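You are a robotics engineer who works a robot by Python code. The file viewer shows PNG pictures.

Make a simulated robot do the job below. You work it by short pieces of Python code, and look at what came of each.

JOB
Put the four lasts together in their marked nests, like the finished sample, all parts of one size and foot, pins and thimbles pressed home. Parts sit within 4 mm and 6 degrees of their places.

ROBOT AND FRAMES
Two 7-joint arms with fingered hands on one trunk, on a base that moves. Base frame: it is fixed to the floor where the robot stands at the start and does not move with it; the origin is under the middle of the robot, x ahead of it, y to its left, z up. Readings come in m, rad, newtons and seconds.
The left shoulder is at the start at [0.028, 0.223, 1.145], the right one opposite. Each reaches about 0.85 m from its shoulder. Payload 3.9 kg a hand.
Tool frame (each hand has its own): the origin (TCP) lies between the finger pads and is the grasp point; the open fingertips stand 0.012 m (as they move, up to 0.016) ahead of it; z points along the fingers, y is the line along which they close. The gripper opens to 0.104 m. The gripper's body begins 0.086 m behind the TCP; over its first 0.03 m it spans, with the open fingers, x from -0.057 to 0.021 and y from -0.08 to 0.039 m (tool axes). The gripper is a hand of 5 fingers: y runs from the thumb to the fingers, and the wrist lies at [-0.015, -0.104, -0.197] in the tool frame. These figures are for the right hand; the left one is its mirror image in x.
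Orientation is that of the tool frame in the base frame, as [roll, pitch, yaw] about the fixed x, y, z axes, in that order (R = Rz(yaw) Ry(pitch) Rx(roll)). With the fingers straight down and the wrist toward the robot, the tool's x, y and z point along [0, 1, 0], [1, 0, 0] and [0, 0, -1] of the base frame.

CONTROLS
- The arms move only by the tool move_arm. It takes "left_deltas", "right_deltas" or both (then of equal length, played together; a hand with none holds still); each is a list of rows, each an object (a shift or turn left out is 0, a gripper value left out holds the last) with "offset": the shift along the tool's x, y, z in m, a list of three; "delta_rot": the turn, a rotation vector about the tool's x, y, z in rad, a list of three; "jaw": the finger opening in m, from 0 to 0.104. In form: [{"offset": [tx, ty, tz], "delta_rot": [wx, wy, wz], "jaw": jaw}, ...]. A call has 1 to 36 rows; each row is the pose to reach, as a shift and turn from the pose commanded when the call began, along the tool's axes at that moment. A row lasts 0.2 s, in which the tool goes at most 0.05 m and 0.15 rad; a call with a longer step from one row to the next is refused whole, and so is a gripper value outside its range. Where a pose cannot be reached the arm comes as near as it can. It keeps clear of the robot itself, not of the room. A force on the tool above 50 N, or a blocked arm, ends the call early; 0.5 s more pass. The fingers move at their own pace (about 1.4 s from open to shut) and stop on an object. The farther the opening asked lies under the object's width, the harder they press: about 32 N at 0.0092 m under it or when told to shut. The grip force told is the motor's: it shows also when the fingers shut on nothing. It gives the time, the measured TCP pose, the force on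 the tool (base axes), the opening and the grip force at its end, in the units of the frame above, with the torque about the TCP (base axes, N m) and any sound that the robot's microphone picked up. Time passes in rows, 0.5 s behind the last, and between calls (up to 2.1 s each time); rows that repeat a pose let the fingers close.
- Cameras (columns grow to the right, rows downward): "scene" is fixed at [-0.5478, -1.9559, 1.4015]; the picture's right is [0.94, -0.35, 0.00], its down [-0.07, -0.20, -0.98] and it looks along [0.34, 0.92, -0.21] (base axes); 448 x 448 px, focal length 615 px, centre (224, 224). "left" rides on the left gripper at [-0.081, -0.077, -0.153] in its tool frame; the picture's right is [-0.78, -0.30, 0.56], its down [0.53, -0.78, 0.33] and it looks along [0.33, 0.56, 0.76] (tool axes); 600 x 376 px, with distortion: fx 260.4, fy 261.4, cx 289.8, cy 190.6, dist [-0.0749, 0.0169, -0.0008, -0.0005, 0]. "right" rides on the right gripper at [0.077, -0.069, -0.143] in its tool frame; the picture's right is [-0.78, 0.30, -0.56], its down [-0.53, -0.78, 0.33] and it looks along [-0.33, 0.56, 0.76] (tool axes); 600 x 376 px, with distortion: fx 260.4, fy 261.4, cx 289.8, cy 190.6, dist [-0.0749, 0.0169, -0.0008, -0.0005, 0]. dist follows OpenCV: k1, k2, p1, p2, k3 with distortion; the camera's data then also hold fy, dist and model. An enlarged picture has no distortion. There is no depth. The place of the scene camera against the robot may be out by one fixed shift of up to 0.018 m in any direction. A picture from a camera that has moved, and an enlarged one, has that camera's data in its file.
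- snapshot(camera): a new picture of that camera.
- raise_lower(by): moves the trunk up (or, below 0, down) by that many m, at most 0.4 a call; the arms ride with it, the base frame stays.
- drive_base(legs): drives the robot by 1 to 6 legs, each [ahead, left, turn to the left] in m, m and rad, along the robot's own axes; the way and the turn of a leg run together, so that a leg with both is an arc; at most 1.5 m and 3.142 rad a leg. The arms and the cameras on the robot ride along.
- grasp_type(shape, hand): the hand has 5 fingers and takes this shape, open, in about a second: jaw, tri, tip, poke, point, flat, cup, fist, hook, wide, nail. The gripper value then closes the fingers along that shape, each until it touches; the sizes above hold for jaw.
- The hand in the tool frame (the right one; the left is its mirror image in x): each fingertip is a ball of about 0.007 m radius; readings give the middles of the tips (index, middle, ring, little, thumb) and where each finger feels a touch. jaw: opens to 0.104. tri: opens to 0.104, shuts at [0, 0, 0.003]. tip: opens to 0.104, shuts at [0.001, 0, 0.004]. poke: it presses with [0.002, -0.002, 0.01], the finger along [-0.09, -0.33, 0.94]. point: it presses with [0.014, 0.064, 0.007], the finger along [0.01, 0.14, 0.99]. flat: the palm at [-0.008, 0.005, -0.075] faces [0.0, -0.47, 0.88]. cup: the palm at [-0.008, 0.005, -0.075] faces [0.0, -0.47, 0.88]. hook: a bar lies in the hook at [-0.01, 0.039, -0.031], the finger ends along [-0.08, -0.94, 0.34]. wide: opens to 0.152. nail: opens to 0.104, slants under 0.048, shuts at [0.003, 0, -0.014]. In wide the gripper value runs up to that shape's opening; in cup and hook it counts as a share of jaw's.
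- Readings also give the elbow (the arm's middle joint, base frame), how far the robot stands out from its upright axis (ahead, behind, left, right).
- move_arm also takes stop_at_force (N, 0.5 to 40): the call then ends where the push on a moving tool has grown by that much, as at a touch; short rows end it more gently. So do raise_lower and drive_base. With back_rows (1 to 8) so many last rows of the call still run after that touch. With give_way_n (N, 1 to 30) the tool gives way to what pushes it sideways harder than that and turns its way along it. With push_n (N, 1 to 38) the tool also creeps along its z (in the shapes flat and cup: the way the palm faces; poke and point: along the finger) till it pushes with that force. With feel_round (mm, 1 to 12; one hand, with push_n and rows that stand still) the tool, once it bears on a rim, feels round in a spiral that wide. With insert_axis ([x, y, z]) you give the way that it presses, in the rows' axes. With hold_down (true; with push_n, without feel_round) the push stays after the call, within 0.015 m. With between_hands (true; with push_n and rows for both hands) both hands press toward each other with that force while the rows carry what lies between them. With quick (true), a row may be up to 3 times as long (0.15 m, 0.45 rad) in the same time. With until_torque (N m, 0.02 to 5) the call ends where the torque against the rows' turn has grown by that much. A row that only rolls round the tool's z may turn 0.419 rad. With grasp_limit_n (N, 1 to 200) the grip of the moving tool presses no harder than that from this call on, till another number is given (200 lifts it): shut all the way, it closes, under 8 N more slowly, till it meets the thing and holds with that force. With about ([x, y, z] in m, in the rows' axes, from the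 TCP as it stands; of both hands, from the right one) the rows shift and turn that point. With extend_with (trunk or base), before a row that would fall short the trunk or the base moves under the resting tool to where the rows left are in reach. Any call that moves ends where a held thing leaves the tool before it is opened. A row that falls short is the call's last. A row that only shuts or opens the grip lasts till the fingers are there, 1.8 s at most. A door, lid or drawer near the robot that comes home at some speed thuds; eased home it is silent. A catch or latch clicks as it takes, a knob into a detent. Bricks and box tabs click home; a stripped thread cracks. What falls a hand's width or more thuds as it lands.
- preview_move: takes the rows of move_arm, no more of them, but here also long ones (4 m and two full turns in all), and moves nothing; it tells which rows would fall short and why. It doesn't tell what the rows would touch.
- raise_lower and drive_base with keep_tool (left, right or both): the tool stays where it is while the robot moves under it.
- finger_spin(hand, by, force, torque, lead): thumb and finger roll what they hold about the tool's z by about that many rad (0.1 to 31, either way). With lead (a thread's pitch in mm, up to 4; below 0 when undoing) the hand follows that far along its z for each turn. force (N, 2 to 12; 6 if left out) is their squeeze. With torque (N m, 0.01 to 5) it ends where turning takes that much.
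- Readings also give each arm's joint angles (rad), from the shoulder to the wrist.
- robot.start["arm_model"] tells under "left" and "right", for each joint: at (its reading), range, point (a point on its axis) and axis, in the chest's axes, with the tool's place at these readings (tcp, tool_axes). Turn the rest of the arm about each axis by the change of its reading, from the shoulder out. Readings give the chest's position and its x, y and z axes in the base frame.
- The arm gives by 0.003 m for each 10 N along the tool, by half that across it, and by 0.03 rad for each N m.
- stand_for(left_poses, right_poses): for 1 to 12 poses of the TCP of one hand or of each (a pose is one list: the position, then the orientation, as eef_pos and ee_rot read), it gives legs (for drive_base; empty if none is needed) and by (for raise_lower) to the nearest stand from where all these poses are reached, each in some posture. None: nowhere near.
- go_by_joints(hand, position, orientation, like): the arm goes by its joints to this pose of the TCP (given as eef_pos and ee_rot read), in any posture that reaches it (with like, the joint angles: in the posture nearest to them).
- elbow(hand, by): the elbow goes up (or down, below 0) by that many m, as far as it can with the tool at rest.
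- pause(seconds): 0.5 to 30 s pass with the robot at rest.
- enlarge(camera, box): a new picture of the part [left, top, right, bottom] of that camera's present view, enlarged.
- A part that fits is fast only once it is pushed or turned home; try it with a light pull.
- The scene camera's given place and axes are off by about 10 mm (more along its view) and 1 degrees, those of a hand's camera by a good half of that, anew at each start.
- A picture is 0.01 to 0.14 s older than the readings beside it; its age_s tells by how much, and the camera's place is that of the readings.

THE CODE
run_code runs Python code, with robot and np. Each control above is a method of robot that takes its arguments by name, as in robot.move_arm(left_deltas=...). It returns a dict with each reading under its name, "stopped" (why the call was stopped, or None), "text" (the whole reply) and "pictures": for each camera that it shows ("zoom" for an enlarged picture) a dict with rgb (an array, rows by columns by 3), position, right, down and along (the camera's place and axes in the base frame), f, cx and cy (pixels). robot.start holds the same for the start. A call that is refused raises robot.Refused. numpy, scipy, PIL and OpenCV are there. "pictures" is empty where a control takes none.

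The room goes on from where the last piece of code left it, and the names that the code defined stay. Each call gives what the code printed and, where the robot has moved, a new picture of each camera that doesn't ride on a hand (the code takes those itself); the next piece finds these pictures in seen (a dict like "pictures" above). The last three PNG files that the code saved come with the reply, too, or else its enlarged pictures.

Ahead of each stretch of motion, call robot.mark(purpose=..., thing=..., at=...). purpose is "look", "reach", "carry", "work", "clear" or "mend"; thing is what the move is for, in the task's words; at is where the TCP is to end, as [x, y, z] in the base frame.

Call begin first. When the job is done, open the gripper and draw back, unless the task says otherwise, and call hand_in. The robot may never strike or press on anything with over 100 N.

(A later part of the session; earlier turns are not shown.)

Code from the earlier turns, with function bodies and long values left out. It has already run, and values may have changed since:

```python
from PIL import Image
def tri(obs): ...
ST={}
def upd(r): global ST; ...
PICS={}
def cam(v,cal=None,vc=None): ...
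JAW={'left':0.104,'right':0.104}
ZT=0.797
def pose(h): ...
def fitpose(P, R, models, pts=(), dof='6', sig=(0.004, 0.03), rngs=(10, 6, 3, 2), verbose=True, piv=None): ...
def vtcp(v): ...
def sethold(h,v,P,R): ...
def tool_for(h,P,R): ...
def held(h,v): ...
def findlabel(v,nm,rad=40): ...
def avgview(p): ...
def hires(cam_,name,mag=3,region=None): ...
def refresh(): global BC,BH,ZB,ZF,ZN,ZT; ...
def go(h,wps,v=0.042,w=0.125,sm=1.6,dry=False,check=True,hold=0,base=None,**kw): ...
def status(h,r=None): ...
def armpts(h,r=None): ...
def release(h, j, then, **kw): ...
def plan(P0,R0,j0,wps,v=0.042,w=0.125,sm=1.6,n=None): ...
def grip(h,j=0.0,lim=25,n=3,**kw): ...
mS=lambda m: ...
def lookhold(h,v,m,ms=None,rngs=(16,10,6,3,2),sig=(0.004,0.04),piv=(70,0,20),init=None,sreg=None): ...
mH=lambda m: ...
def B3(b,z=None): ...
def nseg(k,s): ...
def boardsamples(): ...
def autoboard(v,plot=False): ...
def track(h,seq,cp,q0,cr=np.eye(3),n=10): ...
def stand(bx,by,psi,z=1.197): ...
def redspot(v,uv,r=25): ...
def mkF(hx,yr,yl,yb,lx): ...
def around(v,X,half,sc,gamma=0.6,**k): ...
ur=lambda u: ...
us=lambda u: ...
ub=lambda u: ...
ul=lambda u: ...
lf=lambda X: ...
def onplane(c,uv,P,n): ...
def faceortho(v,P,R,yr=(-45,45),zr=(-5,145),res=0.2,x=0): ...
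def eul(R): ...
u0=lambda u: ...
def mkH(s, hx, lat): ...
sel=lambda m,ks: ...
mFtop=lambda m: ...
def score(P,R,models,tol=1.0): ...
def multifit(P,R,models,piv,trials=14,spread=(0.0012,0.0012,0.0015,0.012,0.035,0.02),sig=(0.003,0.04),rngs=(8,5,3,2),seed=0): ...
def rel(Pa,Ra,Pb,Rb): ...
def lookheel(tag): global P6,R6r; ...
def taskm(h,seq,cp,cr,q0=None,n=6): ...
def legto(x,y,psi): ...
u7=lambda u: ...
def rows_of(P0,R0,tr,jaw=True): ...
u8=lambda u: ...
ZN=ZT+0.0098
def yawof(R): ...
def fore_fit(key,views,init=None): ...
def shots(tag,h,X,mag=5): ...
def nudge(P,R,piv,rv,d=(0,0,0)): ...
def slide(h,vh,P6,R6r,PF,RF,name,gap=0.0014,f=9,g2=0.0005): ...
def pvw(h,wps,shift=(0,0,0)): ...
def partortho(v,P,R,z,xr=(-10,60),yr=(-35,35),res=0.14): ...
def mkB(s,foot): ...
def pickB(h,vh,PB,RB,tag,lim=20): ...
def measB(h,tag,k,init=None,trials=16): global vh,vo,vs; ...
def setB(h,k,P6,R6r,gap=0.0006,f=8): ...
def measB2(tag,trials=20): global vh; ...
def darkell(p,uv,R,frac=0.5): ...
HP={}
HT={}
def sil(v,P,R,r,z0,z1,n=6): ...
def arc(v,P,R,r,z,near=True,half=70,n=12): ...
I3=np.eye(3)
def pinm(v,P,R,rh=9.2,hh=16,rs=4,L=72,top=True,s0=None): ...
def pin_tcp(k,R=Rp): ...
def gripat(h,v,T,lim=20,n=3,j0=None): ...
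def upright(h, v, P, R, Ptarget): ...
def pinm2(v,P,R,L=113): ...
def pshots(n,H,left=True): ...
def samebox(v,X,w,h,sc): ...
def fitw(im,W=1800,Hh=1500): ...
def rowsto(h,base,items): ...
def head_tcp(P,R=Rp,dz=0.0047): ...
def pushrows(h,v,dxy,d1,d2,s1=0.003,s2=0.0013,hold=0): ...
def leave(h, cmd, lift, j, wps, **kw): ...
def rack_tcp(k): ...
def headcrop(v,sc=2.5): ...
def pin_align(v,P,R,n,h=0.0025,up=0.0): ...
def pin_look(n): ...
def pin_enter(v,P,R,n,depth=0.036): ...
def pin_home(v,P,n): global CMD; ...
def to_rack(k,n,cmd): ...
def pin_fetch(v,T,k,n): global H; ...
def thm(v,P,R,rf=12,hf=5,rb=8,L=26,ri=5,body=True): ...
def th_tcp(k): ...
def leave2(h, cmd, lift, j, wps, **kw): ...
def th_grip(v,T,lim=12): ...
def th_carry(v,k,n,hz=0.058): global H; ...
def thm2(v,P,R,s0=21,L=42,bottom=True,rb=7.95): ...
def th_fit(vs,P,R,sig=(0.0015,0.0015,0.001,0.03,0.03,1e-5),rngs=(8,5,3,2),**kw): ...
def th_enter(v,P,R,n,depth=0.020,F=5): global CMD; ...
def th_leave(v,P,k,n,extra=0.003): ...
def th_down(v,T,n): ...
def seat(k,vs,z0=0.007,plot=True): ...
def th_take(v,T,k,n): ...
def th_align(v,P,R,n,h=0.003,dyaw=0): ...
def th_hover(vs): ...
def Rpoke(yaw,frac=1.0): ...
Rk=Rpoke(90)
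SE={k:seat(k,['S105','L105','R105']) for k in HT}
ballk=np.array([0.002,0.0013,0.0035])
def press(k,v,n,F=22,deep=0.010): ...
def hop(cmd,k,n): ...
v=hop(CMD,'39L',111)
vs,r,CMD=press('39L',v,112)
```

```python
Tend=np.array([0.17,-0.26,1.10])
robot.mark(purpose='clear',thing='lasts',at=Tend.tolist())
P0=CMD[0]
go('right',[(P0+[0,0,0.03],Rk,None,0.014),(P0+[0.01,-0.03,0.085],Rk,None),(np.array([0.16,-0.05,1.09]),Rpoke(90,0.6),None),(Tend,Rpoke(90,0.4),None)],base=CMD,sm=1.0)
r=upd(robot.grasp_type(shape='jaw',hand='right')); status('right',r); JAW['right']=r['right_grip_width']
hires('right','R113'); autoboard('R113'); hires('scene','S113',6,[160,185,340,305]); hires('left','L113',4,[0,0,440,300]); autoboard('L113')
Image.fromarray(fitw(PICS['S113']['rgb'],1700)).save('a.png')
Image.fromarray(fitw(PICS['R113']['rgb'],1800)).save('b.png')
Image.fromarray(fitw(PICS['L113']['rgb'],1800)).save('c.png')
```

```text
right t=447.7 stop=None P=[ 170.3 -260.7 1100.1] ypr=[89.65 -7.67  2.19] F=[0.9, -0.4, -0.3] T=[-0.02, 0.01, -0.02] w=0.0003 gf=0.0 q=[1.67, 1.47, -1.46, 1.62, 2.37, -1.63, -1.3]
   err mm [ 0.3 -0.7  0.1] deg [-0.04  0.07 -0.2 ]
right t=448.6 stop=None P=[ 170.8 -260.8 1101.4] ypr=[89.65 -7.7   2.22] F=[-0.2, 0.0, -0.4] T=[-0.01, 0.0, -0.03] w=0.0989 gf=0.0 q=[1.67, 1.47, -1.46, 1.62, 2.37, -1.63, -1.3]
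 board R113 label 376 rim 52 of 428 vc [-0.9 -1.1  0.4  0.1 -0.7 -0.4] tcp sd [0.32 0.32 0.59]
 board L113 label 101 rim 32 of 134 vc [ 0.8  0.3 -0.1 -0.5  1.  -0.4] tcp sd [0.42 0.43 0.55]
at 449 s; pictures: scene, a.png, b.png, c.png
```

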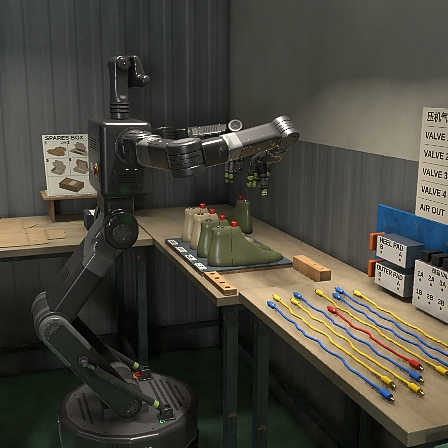

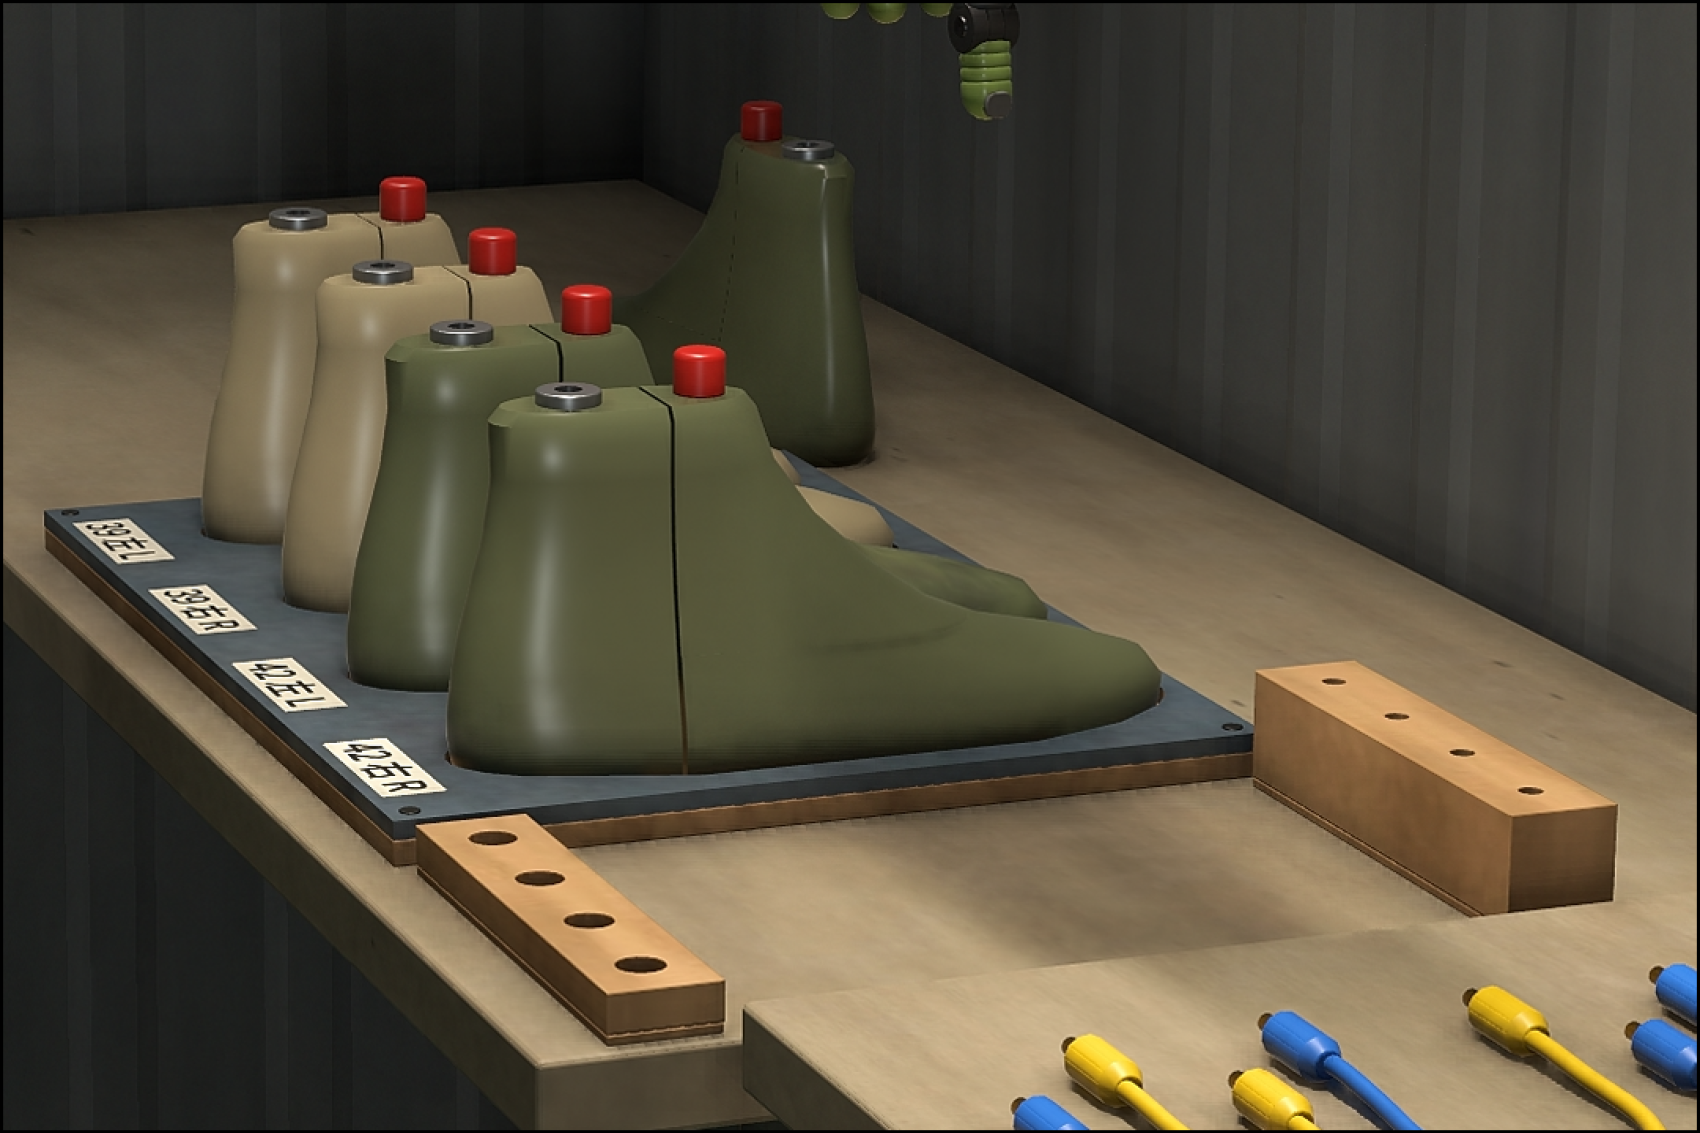

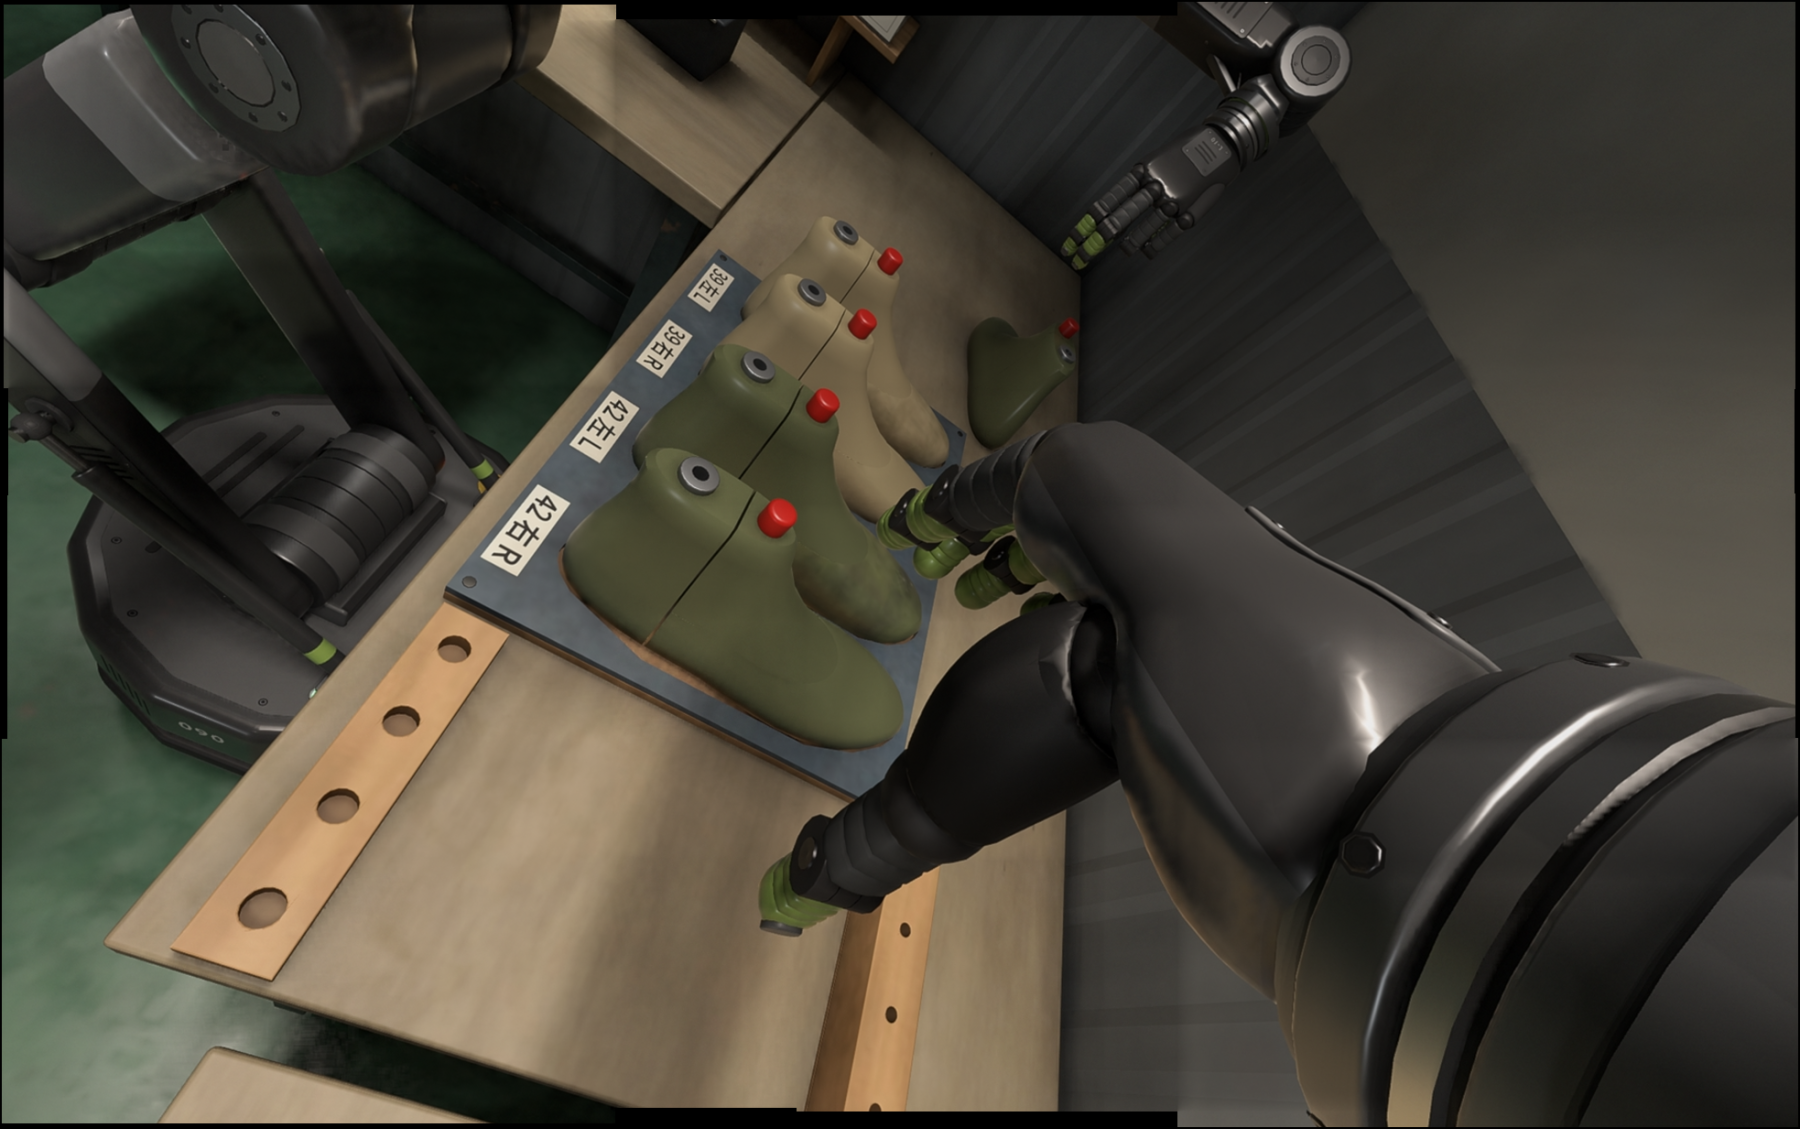

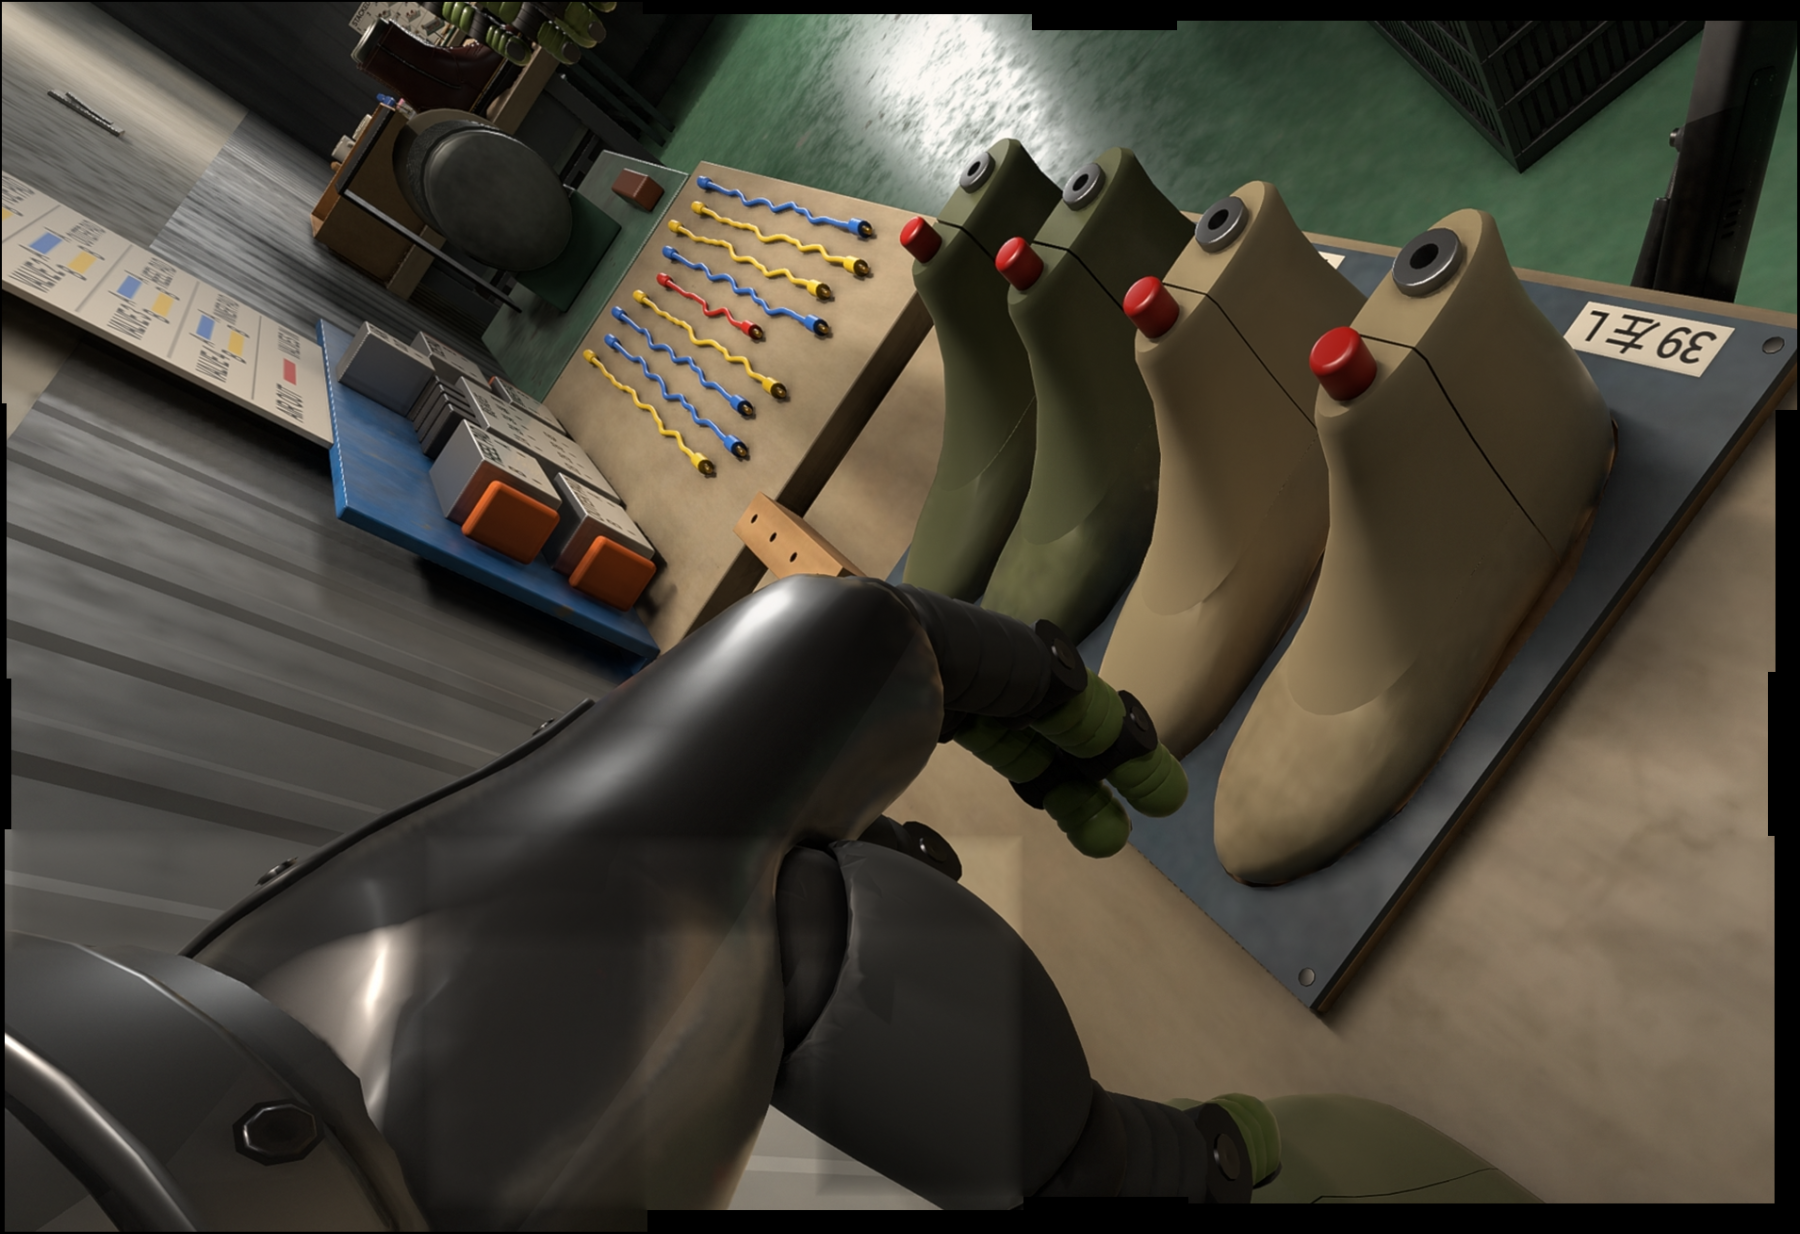

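```python
vs=['S113','L113','R113']; ims=[]
for k in HT:
    Pt_=seat(k,vs,z0=0.005)
    P=HP[k]+[0,0,0.0155]; m=lambda v:pinm(v,P,I3,L=17)[:2]+pinm(v,P,I3,L=17)[4:]
    P,R=fitpose(P,I3,{v:m(v) for v in vs},sig=(0.002,0.002,0.002,0.005,0.005,1e-5),rngs=(5,3,2),verbose=False)
    nom=0.0444 if k[:2]=='39' else 0.0478
    print('   pin top - hole',((P-HP[k])*1000).round(2),'gap',round((P[0]-Pt_[0]-nom)*1000,2),'side',round((P[1]-Pt_[1])*1000,2))
# the sample, for comparison
cS=cam('S113'); cR=cam('R113'); s=1700/PICS['S113']['rgb'].shape[1]; sr=1800/PICS['R113']['rgb'].shape[1]
Xp,e1=tri([(cS,np.array([761,104])/s),(cR,np.array([1073,325])/sr)]); Xt,e2=tri([(cS,np.array([808,146])/s),(cR,np.array([1068,353])/sr)])
Xp,_=fitpose(Xp,I3,{v:pinm(v,Xp,I3,L=17)[:2]+pinm(v,Xp,I3,L=17)[4:] for v in('S113','R113')},sig=(0.003,0.003,0.003,0.005,0.005,1e-5),rngs=(5,3,2),verbose=False)
Xt,_=fitpose(Xt,I3,{v:thm(v,Xt,I3,body=False) for v in('S113','R113')},sig=(0.003,0.003,0.003,0.005,0.005,1e-5),rngs=(5,3,2),verbose=False)
print('sample pin top / thimble top over sole',(Xp[2]-ZT)*1000,(Xt[2]-ZT)*1000,'mine: top over sole',(0.9438-ZN)*1000)
```

```text
39L thimble top - hole [0.04 0.11 4.92]
   pin top - hole [ 0.51 -0.21 15.66] gap 1.03 side 0.51
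39R thimble top - hole [-0.25  0.13  5.01]
   pin top - hole [ 0.54 -0.26 15.66] gap 0.99 side -0.18
42L thimble top - hole [-0.08  0.12  5.09]
   pin top - hole [-0.22 -0.53 15.83] gap 1.73 side -0.0
42R thimble top - hole [ 0.18 -0.22  5.09]
   pin top - hole [ 2.01  0.47 15.88] gap 2.08 side 0.21
sample pin top / thimble top over sole 152.4485608409062 139.77844012960537 mine: top over sole 135.26098284635611
at 449 s; pictures: none, as the robot has not moved
```

```python
P,R=pose('left'); T=P+[-0.03,0.02,0.07]
robot.mark(purpose='clear',thing='lasts',at=T.tolist())
go('left',[(T,R,0.10,0.025)],sm=0.8)
hires('scene','S114',6,[160,185,340,305])
a=PICS['S113']['rgb'].astype(int); b=PICS['S114']['rgb'].astype(int); print(a.shape,b.shape)
Image.fromarray(PICS['S114']['rgb']).save('a.png')
```

```text
left t=450.1 stop=None P=[ 298.4  419.6 1101.8] ypr=[-114.85   -0.04    0.  ] F=[-0.1, -0.1, 0.3] T=[-0.01, 0.0, -0.01] w=0.0970 gf=0.0 q=[1.54, 0.83, -1.22, 1.2, 2.1, -1.86, -1.47]
   err mm [-0.7  0.1  0.7] deg [0.06 0.01 0.02]
(720, 1080, 3) (720, 1080, 3)
at 450 s; pictures: scene, a.png
```

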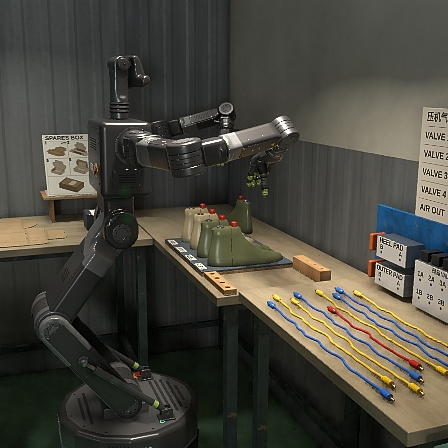

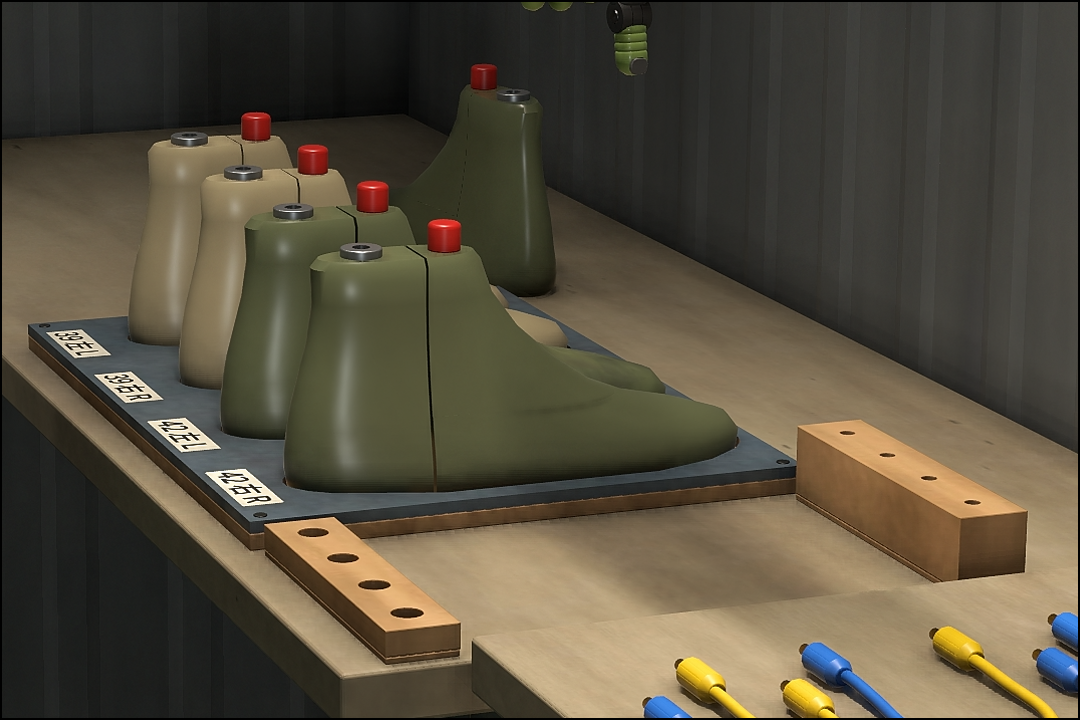

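Request:
hand_in()

```text
Handed in.
```

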